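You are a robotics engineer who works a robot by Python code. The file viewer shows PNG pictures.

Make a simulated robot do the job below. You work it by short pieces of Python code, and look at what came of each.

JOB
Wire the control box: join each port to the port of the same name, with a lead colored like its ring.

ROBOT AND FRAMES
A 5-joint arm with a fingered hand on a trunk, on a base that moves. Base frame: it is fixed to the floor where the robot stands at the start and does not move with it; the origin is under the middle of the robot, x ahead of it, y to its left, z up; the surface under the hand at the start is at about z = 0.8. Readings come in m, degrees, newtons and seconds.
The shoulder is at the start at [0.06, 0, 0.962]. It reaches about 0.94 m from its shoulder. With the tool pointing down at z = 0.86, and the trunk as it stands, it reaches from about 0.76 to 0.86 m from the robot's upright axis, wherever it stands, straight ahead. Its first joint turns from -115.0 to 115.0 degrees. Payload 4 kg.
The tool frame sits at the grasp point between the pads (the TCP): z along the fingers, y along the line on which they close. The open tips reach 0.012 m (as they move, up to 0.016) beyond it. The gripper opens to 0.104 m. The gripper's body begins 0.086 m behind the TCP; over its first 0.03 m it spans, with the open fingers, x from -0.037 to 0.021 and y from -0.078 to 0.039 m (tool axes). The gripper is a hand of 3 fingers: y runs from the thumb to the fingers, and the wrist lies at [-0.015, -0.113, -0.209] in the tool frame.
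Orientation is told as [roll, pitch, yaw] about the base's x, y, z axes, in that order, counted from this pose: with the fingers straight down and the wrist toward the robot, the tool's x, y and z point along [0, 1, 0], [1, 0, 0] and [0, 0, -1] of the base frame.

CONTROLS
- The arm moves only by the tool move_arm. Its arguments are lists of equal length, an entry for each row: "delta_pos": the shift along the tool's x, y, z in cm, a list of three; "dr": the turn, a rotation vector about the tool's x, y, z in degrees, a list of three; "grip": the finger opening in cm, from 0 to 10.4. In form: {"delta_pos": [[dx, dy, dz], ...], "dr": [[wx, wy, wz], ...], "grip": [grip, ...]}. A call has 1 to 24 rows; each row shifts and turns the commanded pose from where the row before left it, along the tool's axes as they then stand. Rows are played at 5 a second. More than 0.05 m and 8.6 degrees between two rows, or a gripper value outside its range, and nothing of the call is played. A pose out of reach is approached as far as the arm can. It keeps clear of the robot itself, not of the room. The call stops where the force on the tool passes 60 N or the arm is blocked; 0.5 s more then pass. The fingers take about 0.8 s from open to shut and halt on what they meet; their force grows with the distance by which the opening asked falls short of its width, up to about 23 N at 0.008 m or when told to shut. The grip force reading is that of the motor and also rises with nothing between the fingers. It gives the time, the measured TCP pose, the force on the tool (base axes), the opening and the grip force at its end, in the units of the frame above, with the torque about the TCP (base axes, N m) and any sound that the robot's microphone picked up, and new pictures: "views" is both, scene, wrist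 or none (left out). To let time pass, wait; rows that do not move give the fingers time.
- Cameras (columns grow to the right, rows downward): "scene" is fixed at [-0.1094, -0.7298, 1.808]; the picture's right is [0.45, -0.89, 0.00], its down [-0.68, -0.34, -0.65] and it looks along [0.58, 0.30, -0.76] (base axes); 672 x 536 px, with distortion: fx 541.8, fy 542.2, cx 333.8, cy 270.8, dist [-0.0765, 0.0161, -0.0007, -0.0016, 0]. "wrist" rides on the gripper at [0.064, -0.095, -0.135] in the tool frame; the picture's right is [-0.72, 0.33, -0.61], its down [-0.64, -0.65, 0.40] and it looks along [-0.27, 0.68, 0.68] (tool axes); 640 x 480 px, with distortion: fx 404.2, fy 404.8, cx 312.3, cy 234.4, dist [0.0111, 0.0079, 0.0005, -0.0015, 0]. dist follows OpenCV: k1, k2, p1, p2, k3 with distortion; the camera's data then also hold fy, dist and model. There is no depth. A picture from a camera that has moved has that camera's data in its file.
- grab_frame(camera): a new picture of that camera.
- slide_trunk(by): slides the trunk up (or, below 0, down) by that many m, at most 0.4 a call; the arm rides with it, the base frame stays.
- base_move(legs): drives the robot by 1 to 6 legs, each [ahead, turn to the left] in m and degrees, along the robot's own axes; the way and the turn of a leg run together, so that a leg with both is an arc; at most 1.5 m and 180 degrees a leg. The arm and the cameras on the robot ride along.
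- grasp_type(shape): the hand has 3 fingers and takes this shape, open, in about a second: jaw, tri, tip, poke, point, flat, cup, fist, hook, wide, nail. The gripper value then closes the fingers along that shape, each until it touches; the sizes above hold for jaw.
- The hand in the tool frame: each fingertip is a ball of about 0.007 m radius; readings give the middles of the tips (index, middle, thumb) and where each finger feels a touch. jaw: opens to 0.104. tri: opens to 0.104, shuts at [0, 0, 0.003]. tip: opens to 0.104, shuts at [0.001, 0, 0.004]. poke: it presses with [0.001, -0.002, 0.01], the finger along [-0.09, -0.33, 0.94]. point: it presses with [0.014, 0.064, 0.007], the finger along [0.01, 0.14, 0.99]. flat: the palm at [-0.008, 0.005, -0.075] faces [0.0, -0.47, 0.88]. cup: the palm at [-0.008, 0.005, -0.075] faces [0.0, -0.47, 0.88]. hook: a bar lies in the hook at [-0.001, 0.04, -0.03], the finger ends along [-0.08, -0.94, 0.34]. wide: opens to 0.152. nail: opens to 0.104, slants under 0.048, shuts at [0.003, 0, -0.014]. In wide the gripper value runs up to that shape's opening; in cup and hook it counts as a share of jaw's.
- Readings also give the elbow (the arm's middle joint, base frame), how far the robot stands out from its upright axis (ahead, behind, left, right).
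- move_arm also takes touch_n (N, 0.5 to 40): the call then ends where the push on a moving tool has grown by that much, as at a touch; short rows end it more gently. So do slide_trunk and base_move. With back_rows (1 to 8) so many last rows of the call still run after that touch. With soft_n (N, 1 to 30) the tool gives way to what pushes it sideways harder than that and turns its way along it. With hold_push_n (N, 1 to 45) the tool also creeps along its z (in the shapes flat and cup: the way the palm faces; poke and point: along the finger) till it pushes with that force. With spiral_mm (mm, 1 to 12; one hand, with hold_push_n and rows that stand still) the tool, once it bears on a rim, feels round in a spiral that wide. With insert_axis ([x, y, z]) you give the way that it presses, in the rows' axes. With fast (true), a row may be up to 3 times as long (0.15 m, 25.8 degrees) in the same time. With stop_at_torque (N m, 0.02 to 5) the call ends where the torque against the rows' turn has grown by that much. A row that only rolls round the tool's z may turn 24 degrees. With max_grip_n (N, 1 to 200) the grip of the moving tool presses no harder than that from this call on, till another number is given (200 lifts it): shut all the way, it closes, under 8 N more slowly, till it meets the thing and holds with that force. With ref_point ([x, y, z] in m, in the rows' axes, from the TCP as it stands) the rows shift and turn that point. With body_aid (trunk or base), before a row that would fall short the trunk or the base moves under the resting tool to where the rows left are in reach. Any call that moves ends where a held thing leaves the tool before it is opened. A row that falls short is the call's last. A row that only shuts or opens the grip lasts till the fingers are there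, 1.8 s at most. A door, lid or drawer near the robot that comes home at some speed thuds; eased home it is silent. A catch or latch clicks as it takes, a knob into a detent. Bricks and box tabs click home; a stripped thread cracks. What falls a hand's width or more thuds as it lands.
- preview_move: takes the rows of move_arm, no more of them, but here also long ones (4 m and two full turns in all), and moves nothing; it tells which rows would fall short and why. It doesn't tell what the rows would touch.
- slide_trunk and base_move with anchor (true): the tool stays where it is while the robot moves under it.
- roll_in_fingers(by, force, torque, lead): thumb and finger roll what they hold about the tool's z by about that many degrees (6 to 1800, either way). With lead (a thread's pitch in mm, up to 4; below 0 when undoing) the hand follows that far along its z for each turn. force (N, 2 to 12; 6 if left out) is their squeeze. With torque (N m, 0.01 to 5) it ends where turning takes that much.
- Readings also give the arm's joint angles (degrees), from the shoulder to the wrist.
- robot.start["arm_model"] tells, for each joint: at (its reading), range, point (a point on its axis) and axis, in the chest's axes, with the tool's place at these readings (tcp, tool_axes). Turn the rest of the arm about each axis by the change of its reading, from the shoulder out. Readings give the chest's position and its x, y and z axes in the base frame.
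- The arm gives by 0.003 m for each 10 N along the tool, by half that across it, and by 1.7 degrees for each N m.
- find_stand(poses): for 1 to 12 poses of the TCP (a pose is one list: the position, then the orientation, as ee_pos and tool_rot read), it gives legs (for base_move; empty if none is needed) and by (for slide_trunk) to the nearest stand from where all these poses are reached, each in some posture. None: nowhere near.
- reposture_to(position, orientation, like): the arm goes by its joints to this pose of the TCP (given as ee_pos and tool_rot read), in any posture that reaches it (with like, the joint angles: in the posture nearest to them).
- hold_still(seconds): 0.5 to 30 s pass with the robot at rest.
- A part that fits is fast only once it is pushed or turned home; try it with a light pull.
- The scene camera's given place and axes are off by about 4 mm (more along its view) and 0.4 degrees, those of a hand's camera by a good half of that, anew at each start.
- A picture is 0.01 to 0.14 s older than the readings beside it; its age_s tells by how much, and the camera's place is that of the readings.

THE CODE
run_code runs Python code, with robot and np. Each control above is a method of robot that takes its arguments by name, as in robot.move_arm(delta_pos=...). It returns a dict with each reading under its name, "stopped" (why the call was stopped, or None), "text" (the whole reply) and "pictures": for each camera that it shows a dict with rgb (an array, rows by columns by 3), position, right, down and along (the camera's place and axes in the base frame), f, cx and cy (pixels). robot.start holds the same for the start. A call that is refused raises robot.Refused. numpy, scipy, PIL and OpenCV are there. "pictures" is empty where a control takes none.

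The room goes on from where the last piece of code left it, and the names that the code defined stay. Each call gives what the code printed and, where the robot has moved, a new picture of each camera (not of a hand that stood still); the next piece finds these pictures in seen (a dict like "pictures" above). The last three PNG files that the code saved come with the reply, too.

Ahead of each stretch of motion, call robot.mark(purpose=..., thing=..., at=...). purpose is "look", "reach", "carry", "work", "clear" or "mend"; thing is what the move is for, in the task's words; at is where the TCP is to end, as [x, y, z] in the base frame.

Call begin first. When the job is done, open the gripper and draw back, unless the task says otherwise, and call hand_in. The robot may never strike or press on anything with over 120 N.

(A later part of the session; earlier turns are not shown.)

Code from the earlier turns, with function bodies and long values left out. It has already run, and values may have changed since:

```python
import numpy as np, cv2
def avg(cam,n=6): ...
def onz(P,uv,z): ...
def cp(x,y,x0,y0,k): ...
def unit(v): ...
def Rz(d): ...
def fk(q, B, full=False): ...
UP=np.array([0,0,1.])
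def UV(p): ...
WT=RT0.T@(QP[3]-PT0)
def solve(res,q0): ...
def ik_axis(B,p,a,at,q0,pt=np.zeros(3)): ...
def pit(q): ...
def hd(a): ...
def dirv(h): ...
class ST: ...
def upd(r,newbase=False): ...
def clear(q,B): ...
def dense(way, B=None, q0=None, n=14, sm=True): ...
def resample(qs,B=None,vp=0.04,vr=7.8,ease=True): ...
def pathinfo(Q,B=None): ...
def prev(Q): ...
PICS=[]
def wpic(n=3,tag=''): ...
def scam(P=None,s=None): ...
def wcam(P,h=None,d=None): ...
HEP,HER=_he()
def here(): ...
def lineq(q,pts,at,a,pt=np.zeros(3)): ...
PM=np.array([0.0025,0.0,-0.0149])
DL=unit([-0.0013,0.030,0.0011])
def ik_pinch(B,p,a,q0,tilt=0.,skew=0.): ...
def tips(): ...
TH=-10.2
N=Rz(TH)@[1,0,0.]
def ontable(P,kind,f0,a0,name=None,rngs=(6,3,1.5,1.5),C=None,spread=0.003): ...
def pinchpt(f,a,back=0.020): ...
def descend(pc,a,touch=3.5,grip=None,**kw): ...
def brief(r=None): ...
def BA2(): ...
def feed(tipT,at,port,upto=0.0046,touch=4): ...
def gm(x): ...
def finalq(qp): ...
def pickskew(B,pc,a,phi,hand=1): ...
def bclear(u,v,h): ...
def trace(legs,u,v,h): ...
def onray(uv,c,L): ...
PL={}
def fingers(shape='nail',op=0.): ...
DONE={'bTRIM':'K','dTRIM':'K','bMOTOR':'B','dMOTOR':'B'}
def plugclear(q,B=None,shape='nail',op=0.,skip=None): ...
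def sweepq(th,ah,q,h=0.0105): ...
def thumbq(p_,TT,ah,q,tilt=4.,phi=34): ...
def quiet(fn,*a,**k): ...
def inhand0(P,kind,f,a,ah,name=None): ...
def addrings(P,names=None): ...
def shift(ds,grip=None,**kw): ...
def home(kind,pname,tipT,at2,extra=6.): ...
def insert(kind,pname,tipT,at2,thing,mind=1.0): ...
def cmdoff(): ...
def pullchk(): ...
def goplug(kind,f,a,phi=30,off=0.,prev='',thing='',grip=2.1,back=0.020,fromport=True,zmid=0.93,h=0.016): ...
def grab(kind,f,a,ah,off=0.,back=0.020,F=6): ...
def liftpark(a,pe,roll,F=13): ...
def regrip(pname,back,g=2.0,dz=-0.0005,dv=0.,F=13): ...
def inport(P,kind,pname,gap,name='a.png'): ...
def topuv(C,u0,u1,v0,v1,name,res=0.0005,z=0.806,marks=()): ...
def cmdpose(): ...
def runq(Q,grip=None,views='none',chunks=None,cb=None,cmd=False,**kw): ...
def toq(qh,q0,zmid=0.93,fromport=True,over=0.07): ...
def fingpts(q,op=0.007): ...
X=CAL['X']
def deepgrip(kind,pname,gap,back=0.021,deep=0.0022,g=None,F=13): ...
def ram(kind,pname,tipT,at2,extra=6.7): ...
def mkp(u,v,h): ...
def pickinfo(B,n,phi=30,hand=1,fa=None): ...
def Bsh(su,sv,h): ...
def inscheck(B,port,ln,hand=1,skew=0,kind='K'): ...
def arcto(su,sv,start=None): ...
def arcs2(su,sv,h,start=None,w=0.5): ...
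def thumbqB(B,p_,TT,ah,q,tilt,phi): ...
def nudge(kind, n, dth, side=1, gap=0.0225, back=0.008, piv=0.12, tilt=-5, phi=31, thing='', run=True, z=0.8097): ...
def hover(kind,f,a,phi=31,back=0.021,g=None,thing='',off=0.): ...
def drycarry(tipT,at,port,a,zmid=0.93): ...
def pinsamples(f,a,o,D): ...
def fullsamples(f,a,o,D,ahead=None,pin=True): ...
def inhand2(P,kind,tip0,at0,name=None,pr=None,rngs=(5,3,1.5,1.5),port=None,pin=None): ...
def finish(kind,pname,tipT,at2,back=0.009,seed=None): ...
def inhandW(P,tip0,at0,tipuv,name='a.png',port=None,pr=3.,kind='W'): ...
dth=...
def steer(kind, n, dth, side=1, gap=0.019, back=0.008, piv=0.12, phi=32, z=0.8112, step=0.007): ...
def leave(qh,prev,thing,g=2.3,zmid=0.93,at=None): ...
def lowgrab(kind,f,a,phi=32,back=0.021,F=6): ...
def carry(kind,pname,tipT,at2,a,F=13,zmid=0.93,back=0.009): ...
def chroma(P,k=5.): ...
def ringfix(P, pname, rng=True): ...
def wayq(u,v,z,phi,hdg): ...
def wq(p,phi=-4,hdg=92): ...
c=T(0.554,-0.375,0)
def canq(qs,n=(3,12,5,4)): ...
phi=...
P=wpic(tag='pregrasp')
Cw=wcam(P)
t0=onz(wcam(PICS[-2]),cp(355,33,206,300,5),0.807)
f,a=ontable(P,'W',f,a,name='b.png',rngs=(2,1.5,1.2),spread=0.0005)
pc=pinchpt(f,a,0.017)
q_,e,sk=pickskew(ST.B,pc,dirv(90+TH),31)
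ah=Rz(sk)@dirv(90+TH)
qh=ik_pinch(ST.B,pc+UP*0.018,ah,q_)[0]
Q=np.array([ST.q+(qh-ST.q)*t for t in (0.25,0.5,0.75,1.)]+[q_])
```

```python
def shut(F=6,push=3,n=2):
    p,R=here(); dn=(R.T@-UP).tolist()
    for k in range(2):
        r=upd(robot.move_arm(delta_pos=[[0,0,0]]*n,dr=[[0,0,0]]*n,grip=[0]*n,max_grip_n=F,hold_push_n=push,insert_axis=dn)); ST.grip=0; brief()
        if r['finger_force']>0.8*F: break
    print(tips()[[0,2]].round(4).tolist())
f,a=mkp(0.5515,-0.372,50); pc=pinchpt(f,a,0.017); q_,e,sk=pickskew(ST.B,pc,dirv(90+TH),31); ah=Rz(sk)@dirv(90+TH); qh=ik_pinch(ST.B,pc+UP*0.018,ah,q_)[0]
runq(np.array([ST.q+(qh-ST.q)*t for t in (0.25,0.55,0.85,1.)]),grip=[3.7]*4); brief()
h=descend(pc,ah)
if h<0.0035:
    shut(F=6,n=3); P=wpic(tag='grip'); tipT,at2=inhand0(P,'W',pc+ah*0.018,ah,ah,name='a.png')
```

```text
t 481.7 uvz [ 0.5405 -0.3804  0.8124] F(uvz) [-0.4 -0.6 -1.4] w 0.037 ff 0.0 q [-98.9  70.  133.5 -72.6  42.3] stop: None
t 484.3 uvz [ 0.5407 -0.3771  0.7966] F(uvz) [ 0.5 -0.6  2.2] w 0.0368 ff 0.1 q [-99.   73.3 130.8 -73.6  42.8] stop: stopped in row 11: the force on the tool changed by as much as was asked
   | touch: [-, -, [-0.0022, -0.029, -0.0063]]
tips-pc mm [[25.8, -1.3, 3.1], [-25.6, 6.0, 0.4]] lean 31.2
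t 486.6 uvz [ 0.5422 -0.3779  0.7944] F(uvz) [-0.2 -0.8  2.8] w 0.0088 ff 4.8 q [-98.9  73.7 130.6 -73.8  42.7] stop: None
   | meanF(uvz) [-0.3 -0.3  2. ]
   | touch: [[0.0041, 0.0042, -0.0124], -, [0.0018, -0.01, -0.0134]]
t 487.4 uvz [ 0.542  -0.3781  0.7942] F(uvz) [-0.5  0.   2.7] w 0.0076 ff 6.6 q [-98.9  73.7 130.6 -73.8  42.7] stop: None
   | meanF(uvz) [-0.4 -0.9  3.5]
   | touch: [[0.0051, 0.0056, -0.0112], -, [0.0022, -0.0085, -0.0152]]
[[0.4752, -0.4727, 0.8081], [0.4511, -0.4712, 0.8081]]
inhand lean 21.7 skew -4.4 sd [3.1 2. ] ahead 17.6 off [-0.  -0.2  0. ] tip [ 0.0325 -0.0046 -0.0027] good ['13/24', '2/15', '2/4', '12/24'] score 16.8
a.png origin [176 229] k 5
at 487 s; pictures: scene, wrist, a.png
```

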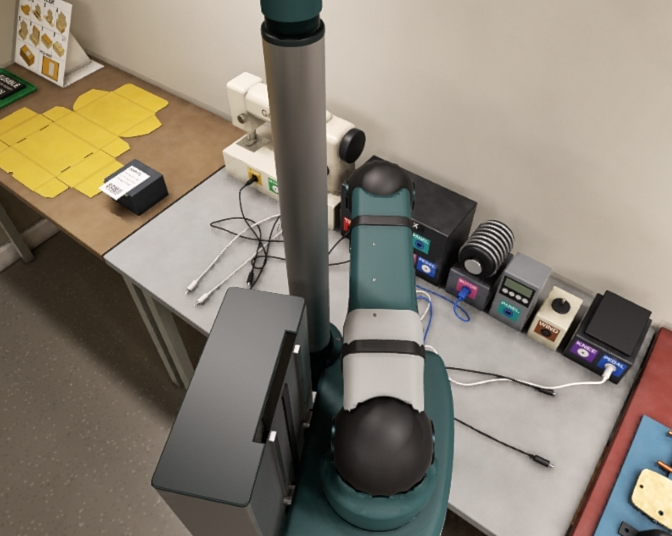

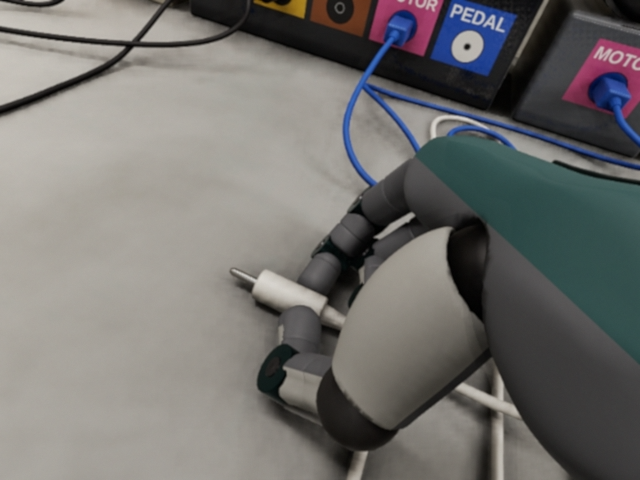

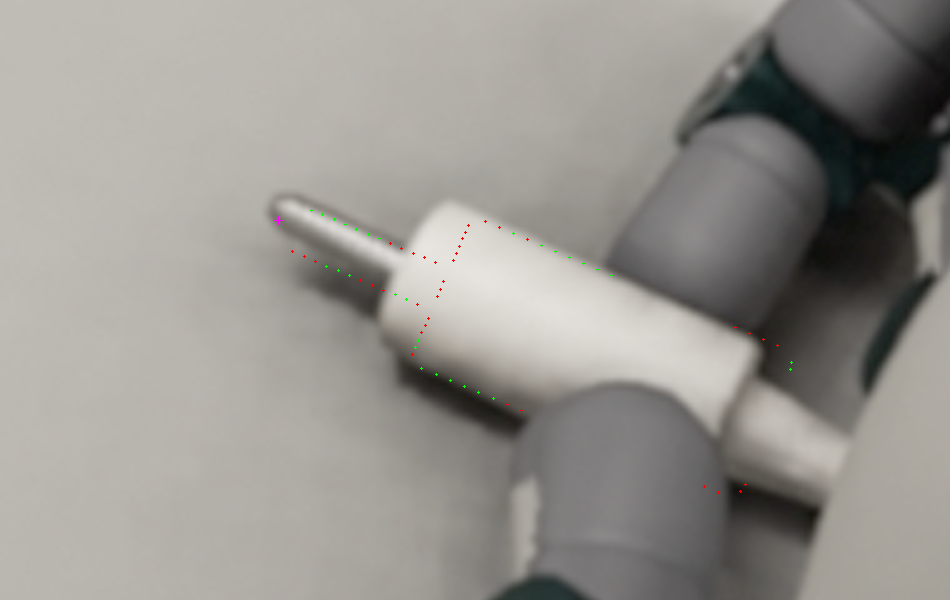

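```python
a0=unit([np.cos(np.radians(32)),0.06,np.sin(np.radians(32))]); t0=np.array([0.0315,0.001,0.003])
t_,a_=inhandW(P,t0,a0,cp(270,204,176,229,5),name=None,pr=5); tipT,at2=inhand2(P,'W',t_,a_,name='a.png',rngs=(2,1.5,1.2))
print(inscheck(ST.B,X['bPEDAL'],31,kind='W'))
port=X['bPEDAL']; p,R=here(); pm=p+R@PM; Ql=lineq(ST.q,[pm+UP*h for h in (0.004,0.012,0.022)],R.T@ah,ah,PM)
qp,e=ik_axis(ST.B,port-N*0.010,N,at2,[-86,55,100,0,130],tipT); pp=fk(qp,ST.B)[0]; q0=Ql[-1]; p0=fk(q0,ST.B)[0]
Q=np.r_[Ql,resample(dense([(p0+UP*0.035+N*0.02,pit(q0)+4,q0[4]+4),(0.5*(p0+pp)+UP*0.05,(pit(q0)+pit(qp))/2+3,(q0[4]+qp[4])/2),(pp-N*0.05+UP*0.02,pit(qp),qp[4]-8),(pp,pit(qp),qp[4])],q0=q0),vp=0.025,vr=6.5)]
pathinfo(Q); prev(Q); print(qp.round(),e,[round(float(plugclear(q)[0]),3) for q in Q[-6:]])
```

```text
inhandW lean 33.6 skew 6.5 sd [0.8 0.6] ahead 20.5 off [-0.1 -0.3  0.2] tip [0.0318 0.0016 0.0048] good ['23/24', '12/15', '2/4'] score 31.6 bias -0.28
inhand lean 29.2 skew 3.8 sd [1.  0.6] ahead 20.4 off [-0.3 -0.3  0.6] tip [ 0.033  -0.0001  0.003 ] good ['21/24', '13/15', '2/4', '10/24'] score 37.9
a.png origin [169 224] k 5
e 0.0 q [-85.  63.  99.  -8. 134.] tilt 52 clr 0.012 plugs 0.0073 t1 face / 0.0073
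rows 21 min clear 0.013 part 6 row 20 qmin [-99.  54. 105. -73.  43.] qmax [-86.  73. 135. -15. 130.]
every row is in reach
fingertips at the last pose, as now bent (base frame): [[0.675, -0.545, 0.836], [0.638, -0.557, 0.865], [0.673, -0.531, 0.855]]
[-86.  62. 105. -15. 130.] 2.826217736355364e-13 [0.08, 0.073, 0.066, 0.051, 0.037, 0.034]
at 487 s; pictures: scene, wrist, a.png
```

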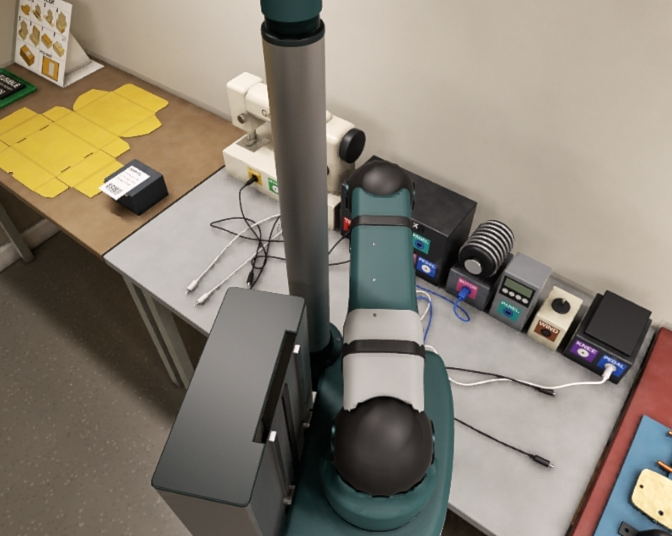

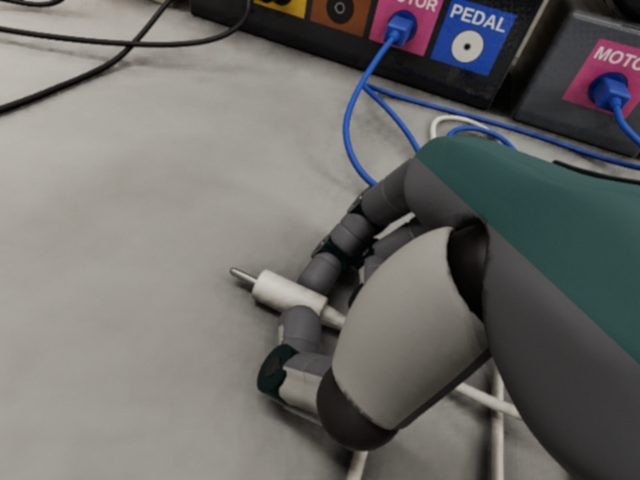

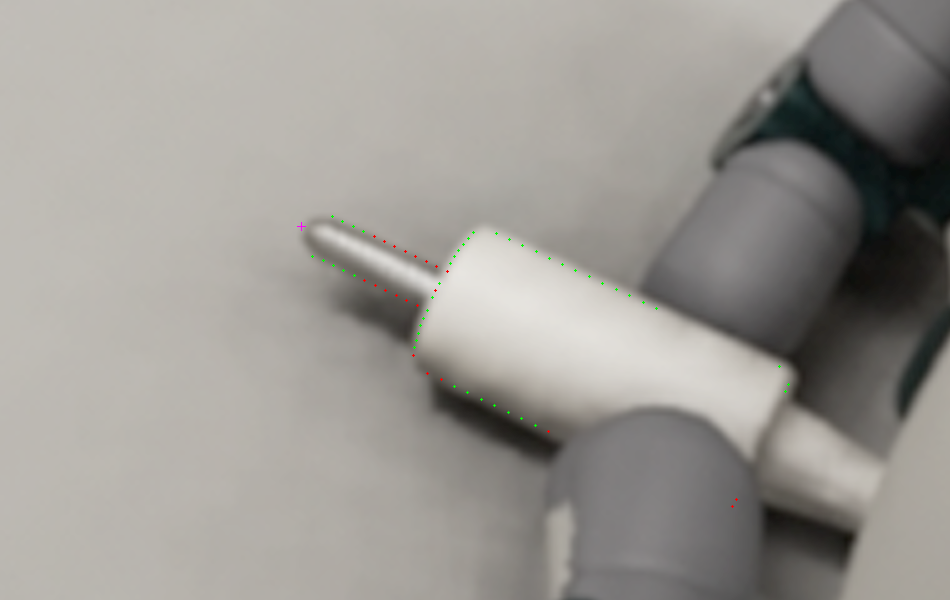

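```python
robot.mark(purpose="carry",thing="white lead's second plug to the control box's PEDAL port",at=pp.tolist())
runq(Q[:15],max_grip_n=7.5); brief(); P=wpic(3,tag='carry'); Pc=chroma(P,3); t_,a_=inhand2(Pc,'W',tipT,at2,name='b.png',rngs=(4,2.5,1.5,1.2)); addrings(P)
```

```text
t 490.9 uvz [ 0.68   -0.3947  0.8663] F(uvz) [-0.   0.8 -0.9] w 0.0083 ff 3.5 q [-88.8  54.3 122.3 -28.6 102.3] stop: None
   | touch: [[0.0041, 0.0039, -0.0117], -, [0.0017, -0.009, -0.0139]]
inhand lean 31.5 skew 4.5 sd [1.2 0.8] ahead 20.6 off [-0.4 -1.   0.9] tip [ 0.0317 -0.0004  0.0048] good ['25/25', '14/15', '2/4', '16/24'] score 41.2
b.png origin [168 228] k 5
rings [('bPANEL', [1.9, -2.0], 1.0), ('bPEDAL', [1.3, -1.5], 1.0), ('bWIND', [2.1, -1.5], 1.0)]
at 491 s; pictures: scene, wrist, b.png
```

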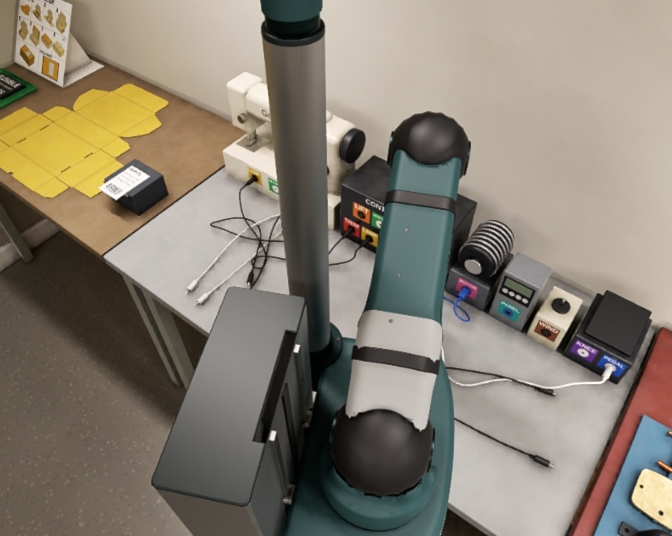

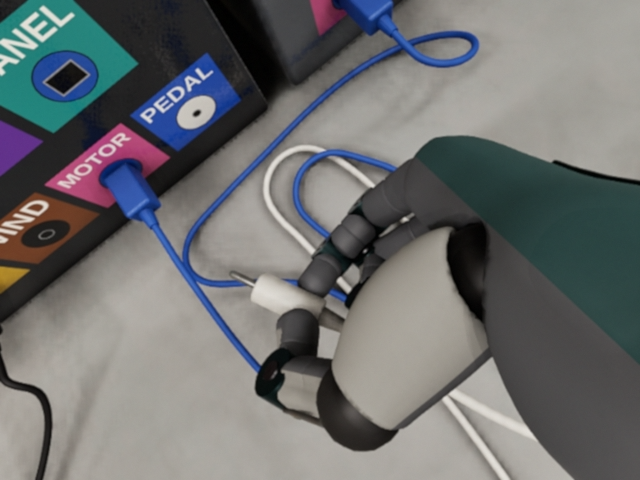

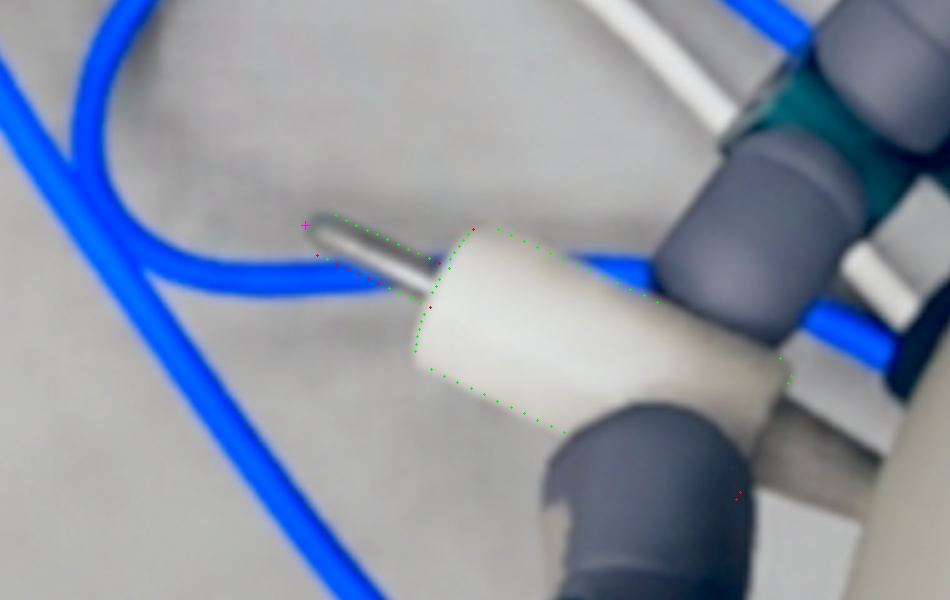

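```python
tipT,at2=t_,a_; port=BA2()['bPEDAL']
qp,e=ik_axis(ST.B,port-N*0.008,N,at2,qp,tipT); pp=fk(qp,ST.B)[0]
Q=resample(dense([(pp-N*0.045+UP*0.016,pit(qp),qp[4]-8),(pp,pit(qp),qp[4])]),vp=0.022,vr=6.5); pathinfo(Q)
runq(Q); brief(); P=wpic(3,tag='pre'); addrings(P); port=BA2()['bPEDAL']; Pc=chroma(P,3); t_,a_=inhand2(Pc,'W',tipT,at2,name='a.png',rngs=(3,2,1.2),port=port,pin=False,pr=3)
```

```text
rows 7 min clear 0.011 part 6 row 6 qmin [-89.  55. 106. -28. 106.] qmax [-86.  63. 121. -18. 132.]
t 492.6 uvz [ 0.7639 -0.4031  0.8347] F(uvz) [-0.5  1.3 -0.8] w 0.0082 ff 3.8 q [-85.8  62.5 106.2 -18.9 131.7] stop: None
   | touch: [[0.0038, 0.0045, -0.0104], -, [0.0014, -0.0089, -0.0144]]
rings [('bPANEL', [2.4, 0.1], 1.0), ('bPEDAL', [1.1, 0.6], 0.85)]
inhand lean 30.3 skew 1.6 sd [1.2 0.8] ahead 21.0 off [-1.  -0.3  1.8] tip [ 0.0316 -0.0019  0.0048] good ['25/26', '15/15', '1/4'] score 36.9
   tip-port [-9.3 -0.3  1.1] axis off (v,z deg) [0.8 3.1]
a.png origin [180 234] k 5
at 493 s; pictures: scene, wrist, a.png
```

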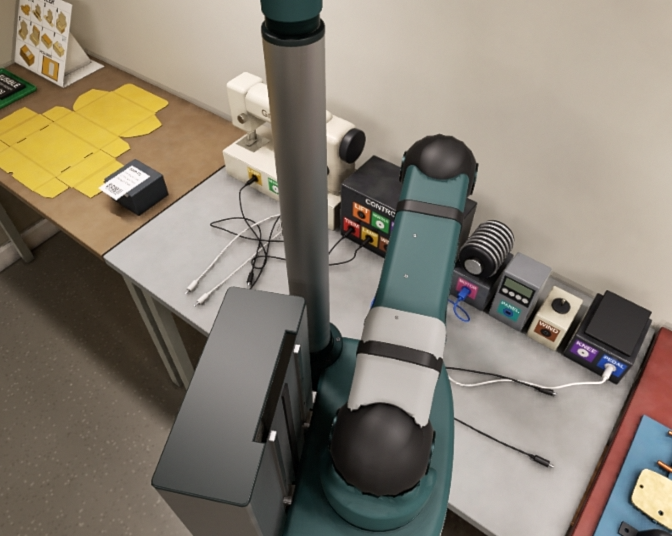

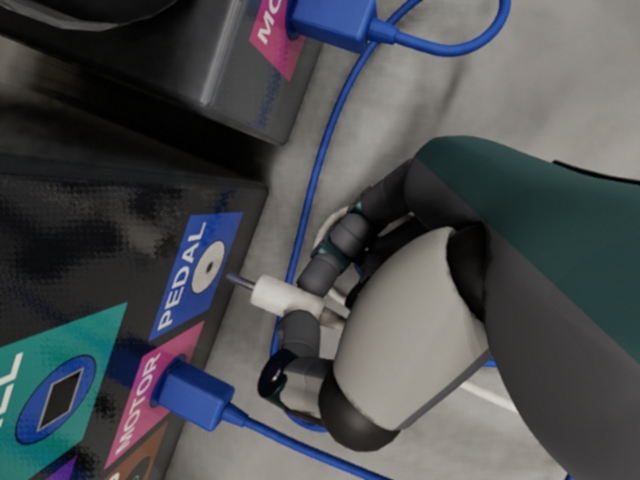

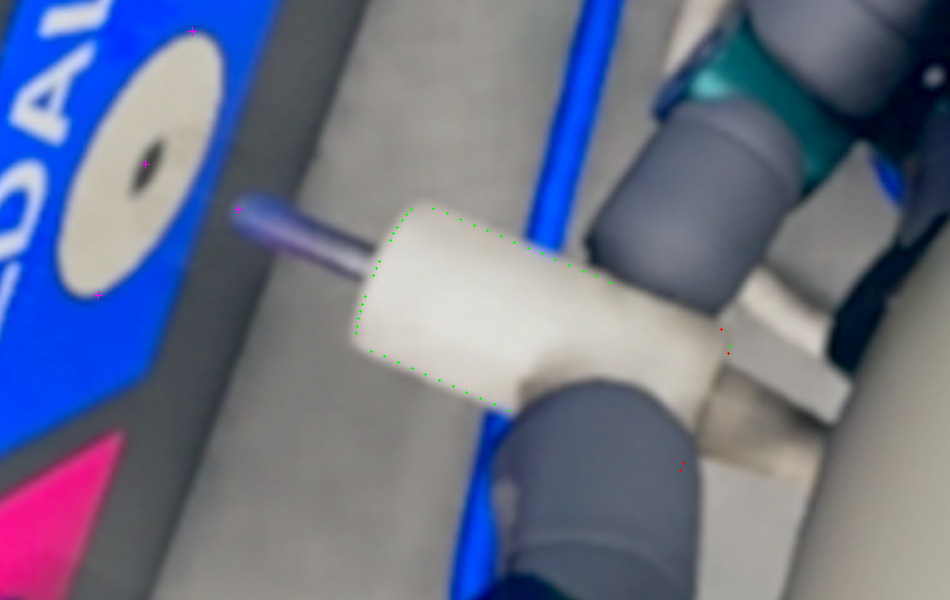

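```python
tipT,at2=t_,unit(a_+at2*0.5)
robot.mark(purpose="work",thing="white lead's second plug into the control box's PEDAL port",at=(port-N*0.018).tolist())
r=feed(tipT,at2,port+UP*0.0002,upto=0.0060,touch=3)
P=wpic(3,tag='fed'); Pc=chroma(P,3); t3,a3=inhand2(Pc,'W',tipT,at2,name='b.png',port=port,pin=False,rngs=(3,1.5,1.2),pr=3)
```

```text
t 495.3 uvz [ 0.7771 -0.401   0.8347] F(uvz) [-0.5 -1.4  0.2] w 0.0057 ff 7.0 q [-85.4  62.8 102.8 -14.  131.8] stop: stopped in row 10: the force on the tool changed by as much as was asked
   | touch: [[0.0031, 0.0035, -0.0108], -, [0.0025, -0.0076, -0.0111]]
tip-port (if not slid) [ 3.3  1.3 -0.8]
inhand lean 27.5 skew -0.8 sd [1.3 0.9] ahead 20.0 off [-1.4 -0.4  2.6] tip [ 0.0312 -0.0025  0.0038] good ['22/25', '12/15', '2/4'] score 30.3
   tip-port [ 3.1 -0.   1. ] axis off (v,z deg) [-0.4  5. ]
b.png origin [181 235] k 5
at 495 s; pictures: scene, wrist, b.png
```

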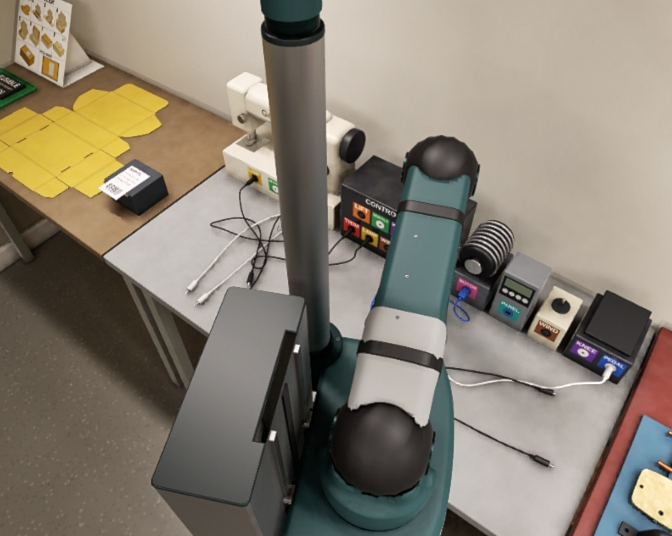

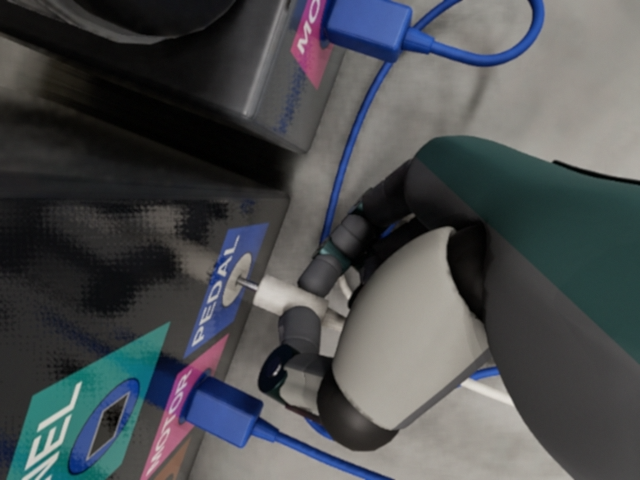

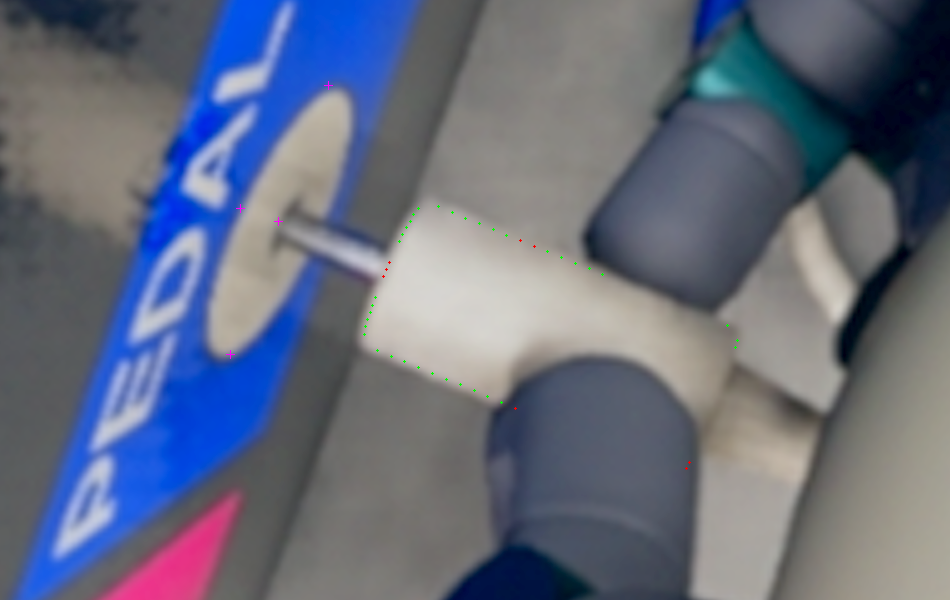

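```python
tot=13.7-3.1+6.0; us=list(np.arange(2,tot-2.4,2.))+[tot-1.4,tot]
r=shift([(0.3,0.2,0.2)]+[(u,0.8*min(1,u/4),0.9*min(1,u/4)+0.08*u) for u in us],touch_n=14,max_grip_n=13); snap='snap' in r['text']
if snap: pullchk(); DONE['bPEDAL']='W'
P=wpic(3,tag='home'); Pc=chroma(P,3); print(snap)
t3,a3=inhand2(Pc,'W',t3-a3*(0 if snap else 0.003),a3,name='a.png',port=port,pin=False,rngs=(4,2,1.2),pr=4)
```

```text
t 497.7 uvz [ 0.7908 -0.4029  0.8371] F(uvz) [-9.5 -0.6 -1.6] w 0.0054 ff 13.2 q [-84.8  63.2 100.2 -11.1 131.4] stop: None
   | touch: [[0.0025, 0.0041, -0.0084], -, [0.0008, -0.0083, -0.0111]]
False
inhand lean 26.3 skew -1.7 sd [1.2 0.8] ahead 17.7 off [-1.4 -0.4  2.8] tip [ 0.0292 -0.0032  0.003 ] good ['13/24', '15/15', '1/4'] score 23.0
   tip-port [14.9 -0.5  3.4] axis off (v,z deg) [-1.   6.1]
a.png origin [190 239] k 5
at 498 s; pictures: scene, wrist, a.png
```

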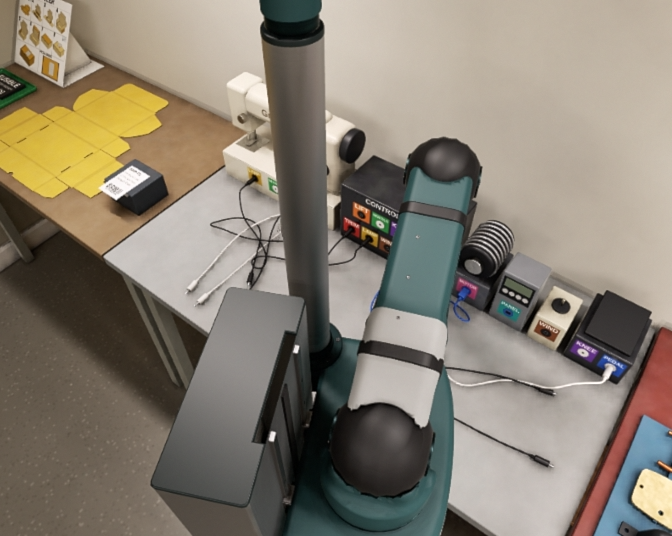

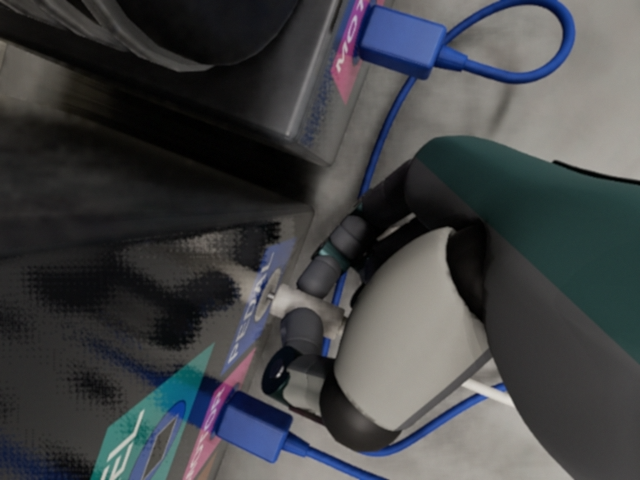

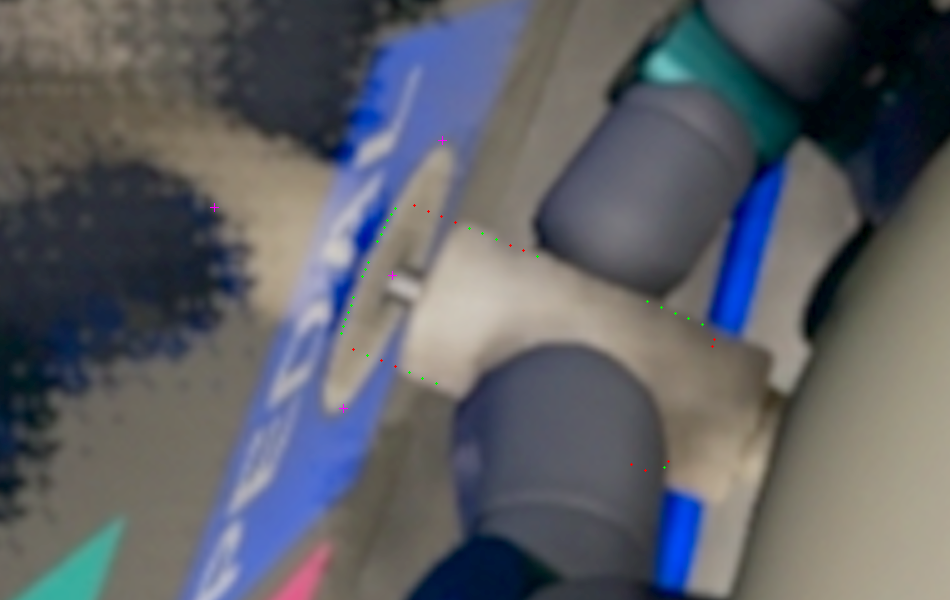

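```python
tipT,at2=deepgrip('W','bPEDAL',0.003,back=0.0215,deep=0.0016,g=1.7)
```

```text
regrip shift [-7.5  5.9 -1.8]
t 500.6 uvz [ 0.7848 -0.3988  0.8371] F(uvz) [-0.3 -1.5  1.3] w 0.0172 ff 0.0 q [-85.6  63.  101.4 -12.7 132.2] stop: None
   | touch: [-, [-0.01, 0.0011, -0.0246], -]
err [ 0.5 -1.5  1.1]
t 501.9 uvz [ 0.7836 -0.3972  0.8363] F(uvz) [ 0.4 -1.6 -0.2] w 0.0088 ff 13.4 q [-85.7  63.1 101.3 -12.6 132.2] stop: None
   | meanF(uvz) [ 0.  -1.8  0.6]
   | touch: [[0.0041, 0.0057, -0.0139], -, [0.002, -0.0073, -0.0151]]
inhand lean 29.1 skew 2.6 sd [0.8 0.6] ahead 20.3 off [ 0.6 -0.  -1. ] tip [0.033  0.0007 0.0004] good ['25/26', '15/15', '2/4'] score 36.0
   tip-port [ 9.2 -0.3  1.7] axis off (v,z deg) [-1.5  1.1]
b.png origin [185 225] k 5
at 502 s; pictures: scene, wrist, b.png
```

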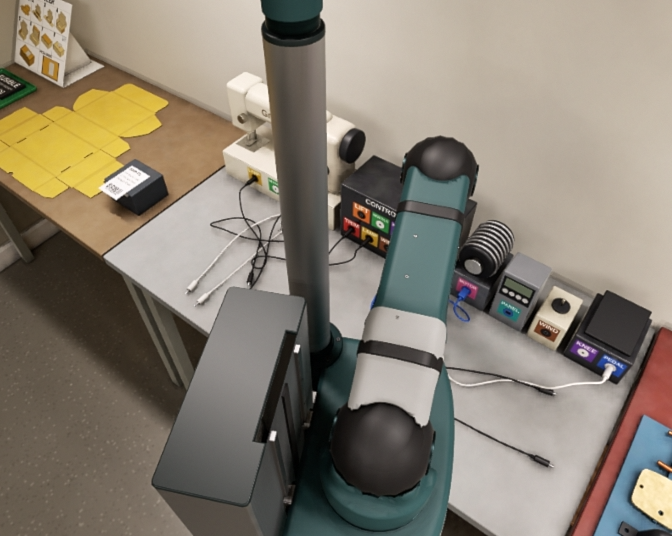

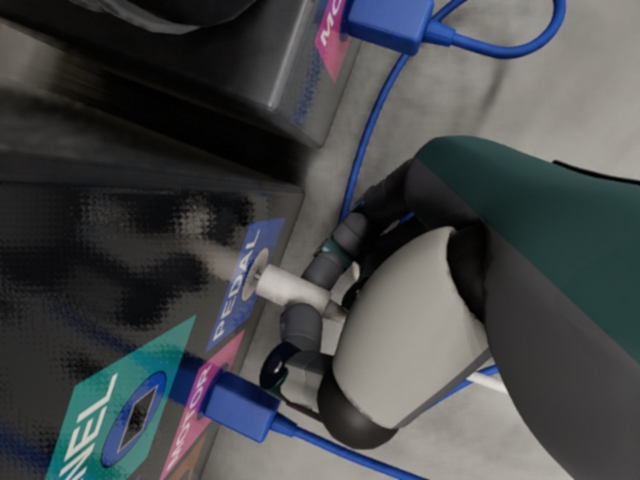

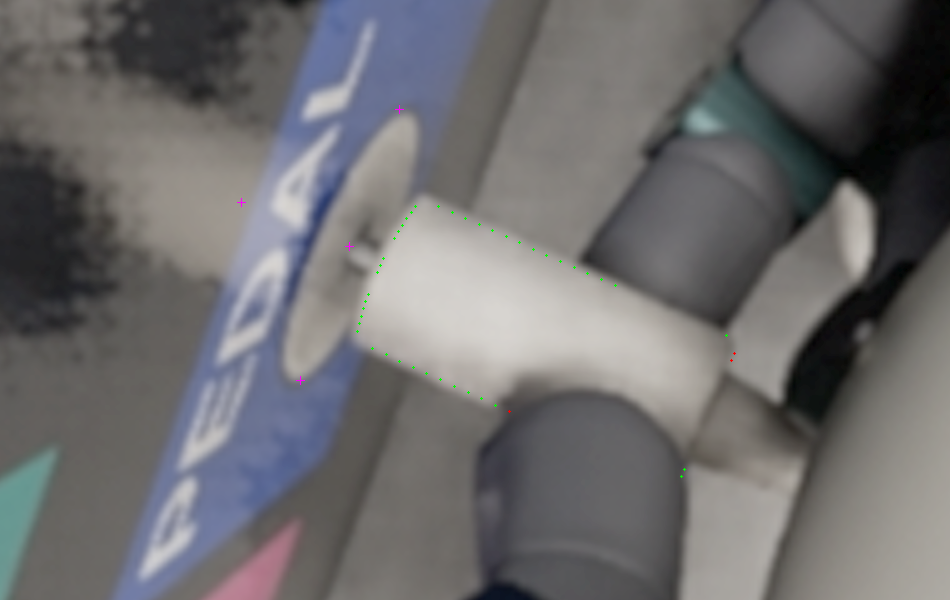

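```python
print(ram('W','bPEDAL',tipT,at2,extra=6.3))
S=avg('scene',5); topuv(scam(S),0.42,0.84,-0.92,-0.40,'b.png',res=0.0005,z=0.806)
```

```text
t 503.5 uvz [ 0.7893 -0.3981  0.837 ] F(uvz) [-11.   -1.8   0.3] w 0.0089 ff 12.6 q [-85.3  63.3 100.1 -11.4 132. ] stop: None
   | touch: [[0.0038, 0.0061, -0.0137], -, [0.001, -0.0062, -0.0156]]
   | heard: snap
t 504.5 uvz [ 0.7881 -0.3972  0.8366] F(uvz) [ 1.5 -3.2 -1.6] w 0.0084 ff 13.4 q [-85.6  63.1 100.8 -12.  132.2] stop: None
   | meanF(uvz) [ 1.1 -3.2 -1.8]
   | touch: [[0.0043, 0.0066, -0.0142], -, [0.0018, -0.0059, -0.0162]]
a.png origin 200 240 k 5
True
at 505 s; pictures: scene, wrist, a.png, b.png
```

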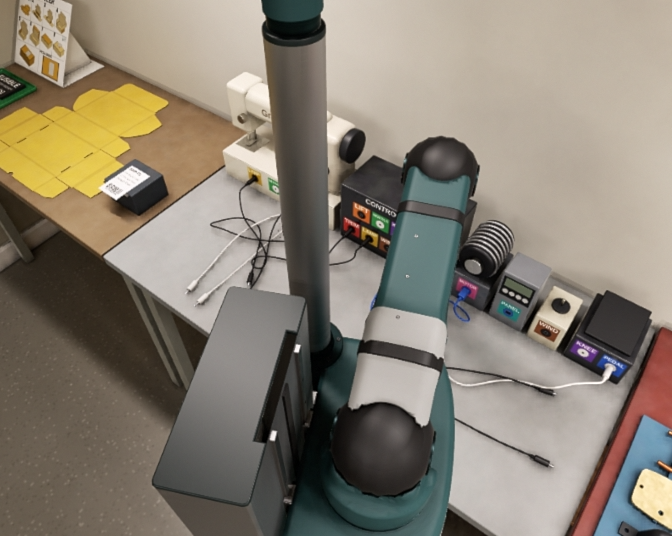

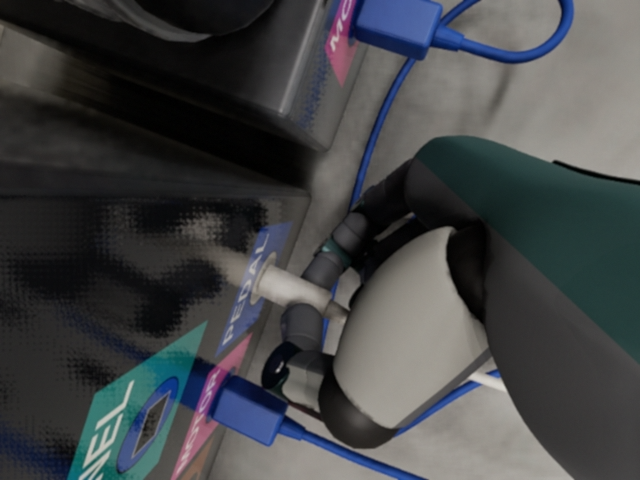

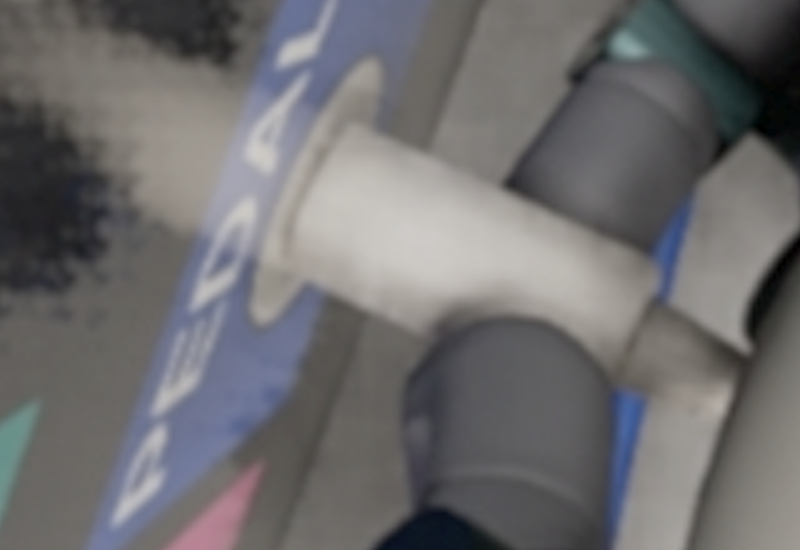

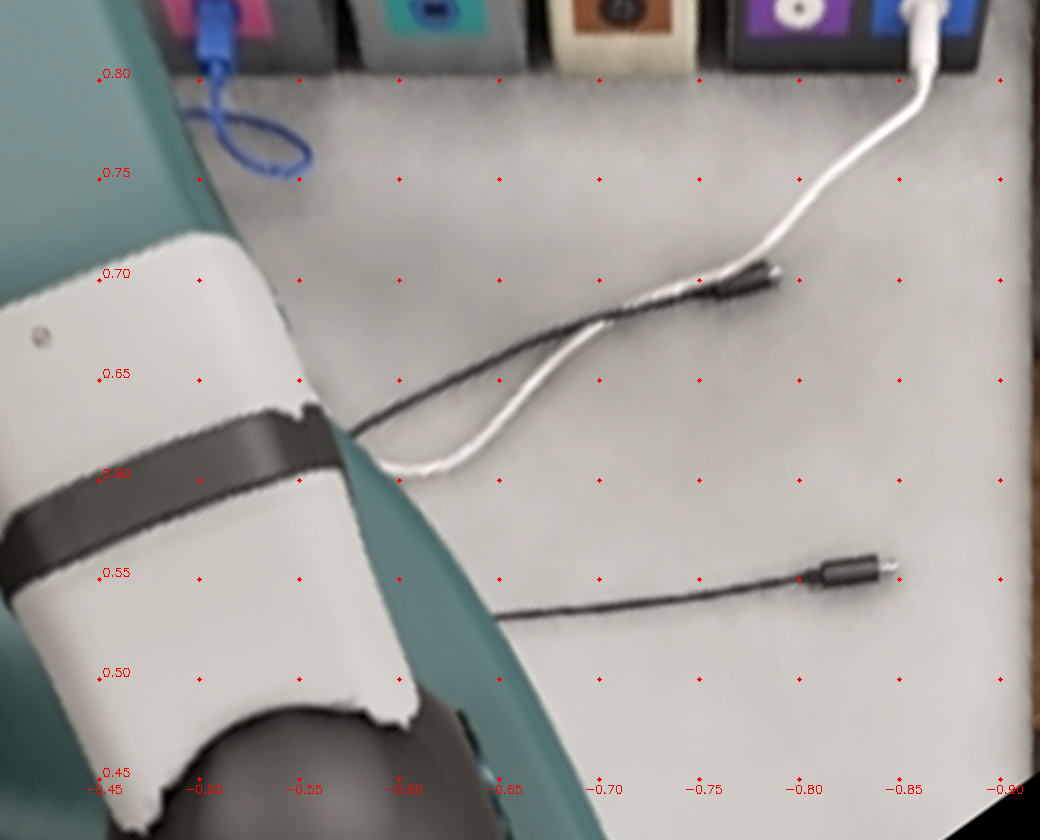

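```python
C=scam(S)
PL['K4a']=ontable(None,'K',*mkp(0.703,-0.785,288),C=C,rngs=(2,1.2,1),spread=0.003,name='b.png'); PL['K4b']=ontable(None,'K',*PL['K4b'],C=C,rngs=(2,1.2,1),spread=0.003)
for n in ('K4a','K4b'): print(n,UV(PL[n][0]).round(4),(hd(PL[n][1])-TH)%360)
src='''
def sweep(n,dth,B,side=-1,gap=0.018,back=0.007,piv=0.12,tilt=6,phi=31,z=0.8115,step=0.011,z0=None):
    # wide open hand; side=-1: the thumb tip pushes the plug toward the index side (heading falls)
    f,a=PL[n]; nrm=np.cross(a,UP)*side; rr=0.0061+(0.007 if side>0 else 0.0085); TT=np.array([-0.0003,0.0472,0.004]) if side>0 else np.array([0.0003,-0.048,0.0032])
    c=f-a*piv; s0=f-a*back+nrm*gap; s1=f-a*back+nrm*rr; s0[2]=z0 or z; s1[2]=z
    rot=lambda p,t: c+Rz(t*side)@(p-c)
    fe=rot(f,dth); ae=Rz(dth*side)@a
    q_,e,sk=pickskew(B,pinchpt(fe,ae),ae,phi); print('after sweep: front',UV(fe).round(3),'hd %.0f skew %.1f e %.1f'%((hd(ae)-TH)%360,sk,e))
    def tq(p_,q):
        def res(q):
            P,R=fk(q,B); d=R@DL; x=unit(np.cross(UP,d)); return np.r_[(P+R@TT-p_)*1000,(d[2]+side*np.sin(np.radians(tilt)))*100,(R[:,2]@x-np.sin(np.radians(phi)))*100]
        q,e=solve(res,q)
        if e>0.3: print('sweep ik',e)
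        return q
    qh=tq(s0+UP*0.022,q_); m=max(2,int(np.radians(dth)*piv/step)); ts=np.linspace(0,dth,m+1)[1:]
    pts=[s0+UP*0.010,s0+UP*0.002,s0,rot(s1,ts[0]*0.3)]+[rot(s1,t) for t in ts]; e_=rot(s1,dth); bk=unit(rot(s0,dth)-e_); bk[2]=0; pts+=[e_,e_+bk*0.002+UP*0.008,e_+bk*0.004+UP*0.02]
    q=qh; Q=[]
    for p_ in pts: q=tq(p_,q); Q.append(q)
    return qh,np.array(Q),fe,ae
'''
exec(src); open('lib33.py','w').write(src)
Bl=ST.B.copy(); Bl[2]-=0.1
qh,Qn,fe,ae=sweep('K4a',68,Bl,piv=0.105,gap=0.016,back=0.005,z0=0.8135)
for q in (qh,Qn[2],Qn[8],Qn[-3]):
    p,R=fk(q,Bl); print(q.round(),'thumb',UV(p+R@[0.0003,-0.048,0.0032]).round(3),'index',UV(p+R@[0,0.047,0.004]).round(3),clear(q,Bl),plugclear(q,Bl,op=0.035))
```

```text
ontable front [ 0.5537 -0.8956  0.807 ] moved [0.9 1.5] hd -74.3 pitch 0.3 good ['35/44', '15/15', '0/4'] score 38.8
b.png origin [462 331] k 5
ontable front [ 0.3984 -0.9232  0.807 ] moved [ 0.1 -0.6] hd -92.1 pitch -0.1 good ['44/44', '15/15', '4/4'] score 61.5
K4a [ 0.7036 -0.7834  0.807 ] 295.8700200727389
K4b [ 0.5556 -0.8381  0.807 ] 278.07879824379813
after sweep: front [ 0.587 -0.767  0.807] hd 228 skew -5.1 e 0.0
[ -54.   74.   56.  104. -141.] thumb [ 0.716 -0.772  0.836] index [ 0.643 -0.712  0.85 ] (np.float64(0.009759419148160739), 1) (np.float64(0.0332), 't2', 'face')
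[ -54.   77.   54.  104. -141.] thumb [ 0.716 -0.772  0.814] index [ 0.643 -0.712  0.828] (np.float64(-0.012240580851839947), 1) (np.float64(0.0332), 't2', 'face')
[ -51.   70.   70.   94. -141.] thumb [ 0.664 -0.79   0.812] index [ 0.595 -0.726  0.826] (np.float64(0.00580355821364531), 1) (np.float64(0.0722), 't2', 'dPEDAL')
[ -52.   62.   89.   84. -141.] thumb [ 0.602 -0.773  0.812] index [ 0.532 -0.71   0.826] (np.float64(0.029848331245799616), 0) (np.float64(0.1274), 'cam', 'dPEDAL')
at 505 s; pictures: b.png
```

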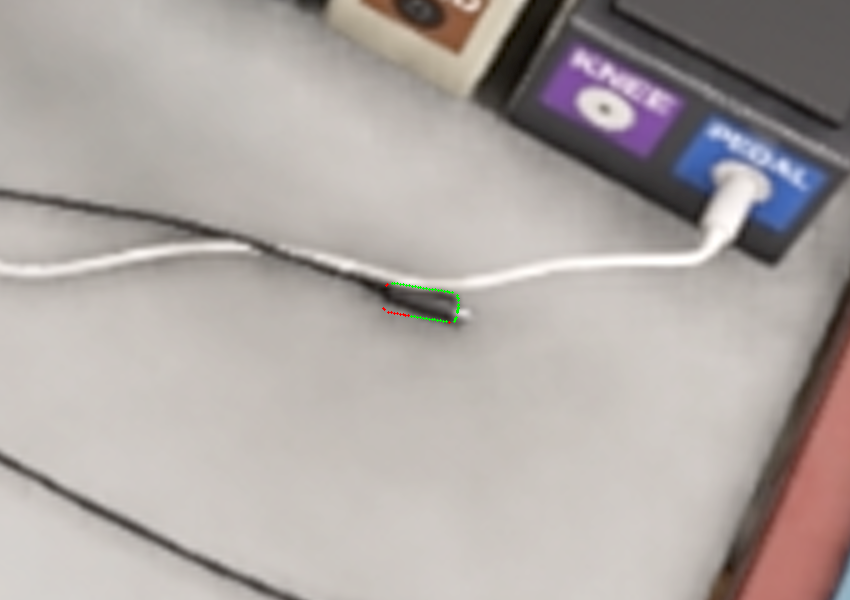

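```python
src=open('lib33.py').read().replace("step=0.011,z0=None):","step=0.011,z0=None,phi0=None,tilt0=None):").replace("def tq(p_,q):\n","def tq(p_,q):\n        t=np.clip(abs(((hd(p_-c)-hd(s1-c)+180)%360-180)/dth),0,1)**1.5; ph=phi if phi0 is None else phi0+(phi-phi0)*t; tl=tilt if tilt0 is None else tilt0+(tilt-tilt0)*t\n").replace("np.radians(tilt)","np.radians(tl)").replace("np.sin(np.radians(phi))","np.sin(np.radians(ph))")
exec(src); open('lib33.py','w').write(src)
for phi0,tilt0 in ((15,4),(8,4),(0,4)):
    qh,Qn,fe,ae=sweep('K4a',68,Bl,piv=0.105,gap=0.016,back=0.005,z0=0.8135,phi0=phi0,tilt0=tilt0,tilt=5)
    print(phi0,[round(clear(q,Bl)[0],3) for q in Qn])
    for q in (Qn[2],Qn[8]):
        p,R=fk(q,Bl); print('  ',q.round(),'thumb',UV(p+R@[0.0003,-0.048,0.0032]).round(3),'index',UV(p+R@[0,0.047,0.004]).round(3),clear(q,Bl),plugclear(q,Bl,op=0.035),'wrist',UV(p+R@WT).round(3),'cam',UV(p+R@HEP).round(3))
```

```text
after sweep: front [ 0.587 -0.767  0.807] hd 228 skew -5.1 e 0.0
15 [np.float64(0.024), np.float64(0.016), np.float64(0.015), np.float64(0.014), np.float64(0.017), np.float64(0.02), np.float64(0.023), np.float64(0.028), np.float64(0.033), np.float64(0.034), np.float64(0.033), np.float64(0.032), np.float64(0.032), np.float64(0.032), np.float64(0.032), np.float64(0.032), np.float64(0.035), np.float64(0.039)]
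   [ -52.   67.   70.   89. -159.] thumb [ 0.716 -0.772  0.814] index [ 0.632 -0.728  0.824] (np.float64(0.014638542995537185), 1) (np.float64(0.0423), 't2', 'face') wrist [ 0.826 -0.752  1.006] cam [ 0.759 -0.824  0.957]
   [ -50.   63.   80.   85. -153.] thumb [ 0.664 -0.79   0.812] index [ 0.587 -0.735  0.822] (np.float64(0.033040202874754204), 1) (np.float64(0.076), 't2', 'dPEDAL') wrist [ 0.786 -0.771  0.997] cam [ 0.709 -0.837  0.956]
after sweep: front [ 0.587 -0.767  0.807] hd 228 skew -5.1 e 0.0
8 [np.float64(0.032), np.float64(0.025), np.float64(0.023), np.float64(0.023), np.float64(0.025), np.float64(0.029), np.float64(0.033), np.float64(0.037), np.float64(0.042), np.float64(0.042), np.float64(0.04), np.float64(0.039), np.float64(0.037), np.float64(0.035), np.float64(0.032), np.float64(0.032), np.float64(0.035), np.float64(0.04)]
   [ -51.   64.   73.   86. -169.] thumb [ 0.716 -0.772  0.814] index [ 0.628 -0.737  0.823] (np.float64(0.02344701588325772), 1) (np.float64(0.045), 't2', 'face') wrist [ 0.814 -0.763  1.013] cam [ 0.757 -0.835  0.953]
   [ -49.   61.   83.   82. -159.] thumb [ 0.664 -0.79   0.812] index [ 0.583 -0.741  0.822] (np.float64(0.04198161164265579), 1) (np.float64(0.0768), 't2', 'dPEDAL') wrist [ 0.776 -0.777  1.004] cam [ 0.705 -0.845  0.955]
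after sweep: front [ 0.587 -0.767  0.807] hd 228 skew -5.1 e 0.0
sweep ik 9.900736708541857
sweep ik 9.90073670854185
sweep ik 9.900736708541846
sweep ik 9.900736708541846
sweep ik 9.726876756777433
sweep ik 8.50774578276175
sweep ik 5.841443838033178
sweep ik 2.3936199610380497
0 [np.float64(0.035), np.float64(0.028), np.float64(0.027), np.float64(0.026), np.float64(0.029), np.float64(0.035), np.float64(0.041), np.float64(0.047), np.float64(0.049), np.float64(0.049), np.float64(0.048), np.float64(0.046), np.float64(0.042), np.float64(0.038), np.float64(0.032), np.float64(0.032), np.float64(0.035), np.float64(0.04)]
   [ -51.   63.   75.   84. -172.] thumb [ 0.716 -0.772  0.814] index [ 0.627 -0.74   0.822] (np.float64(0.026655999056137455), 1) (np.float64(0.0464), 't2', 'face') wrist [ 0.808 -0.767  1.016] cam [ 0.755 -0.838  0.952]
   [ -48.   60.   85.   80. -167.] thumb [ 0.664 -0.79   0.811] index [ 0.579 -0.747  0.822] (np.float64(0.04912693073257003), 5) (np.float64(0.0773), 't2', 'dPEDAL') wrist [ 0.766 -0.786  1.01 ] cam [ 0.702 -0.854  0.952]
at 505 s; pictures: none, as the robot has not moved
```

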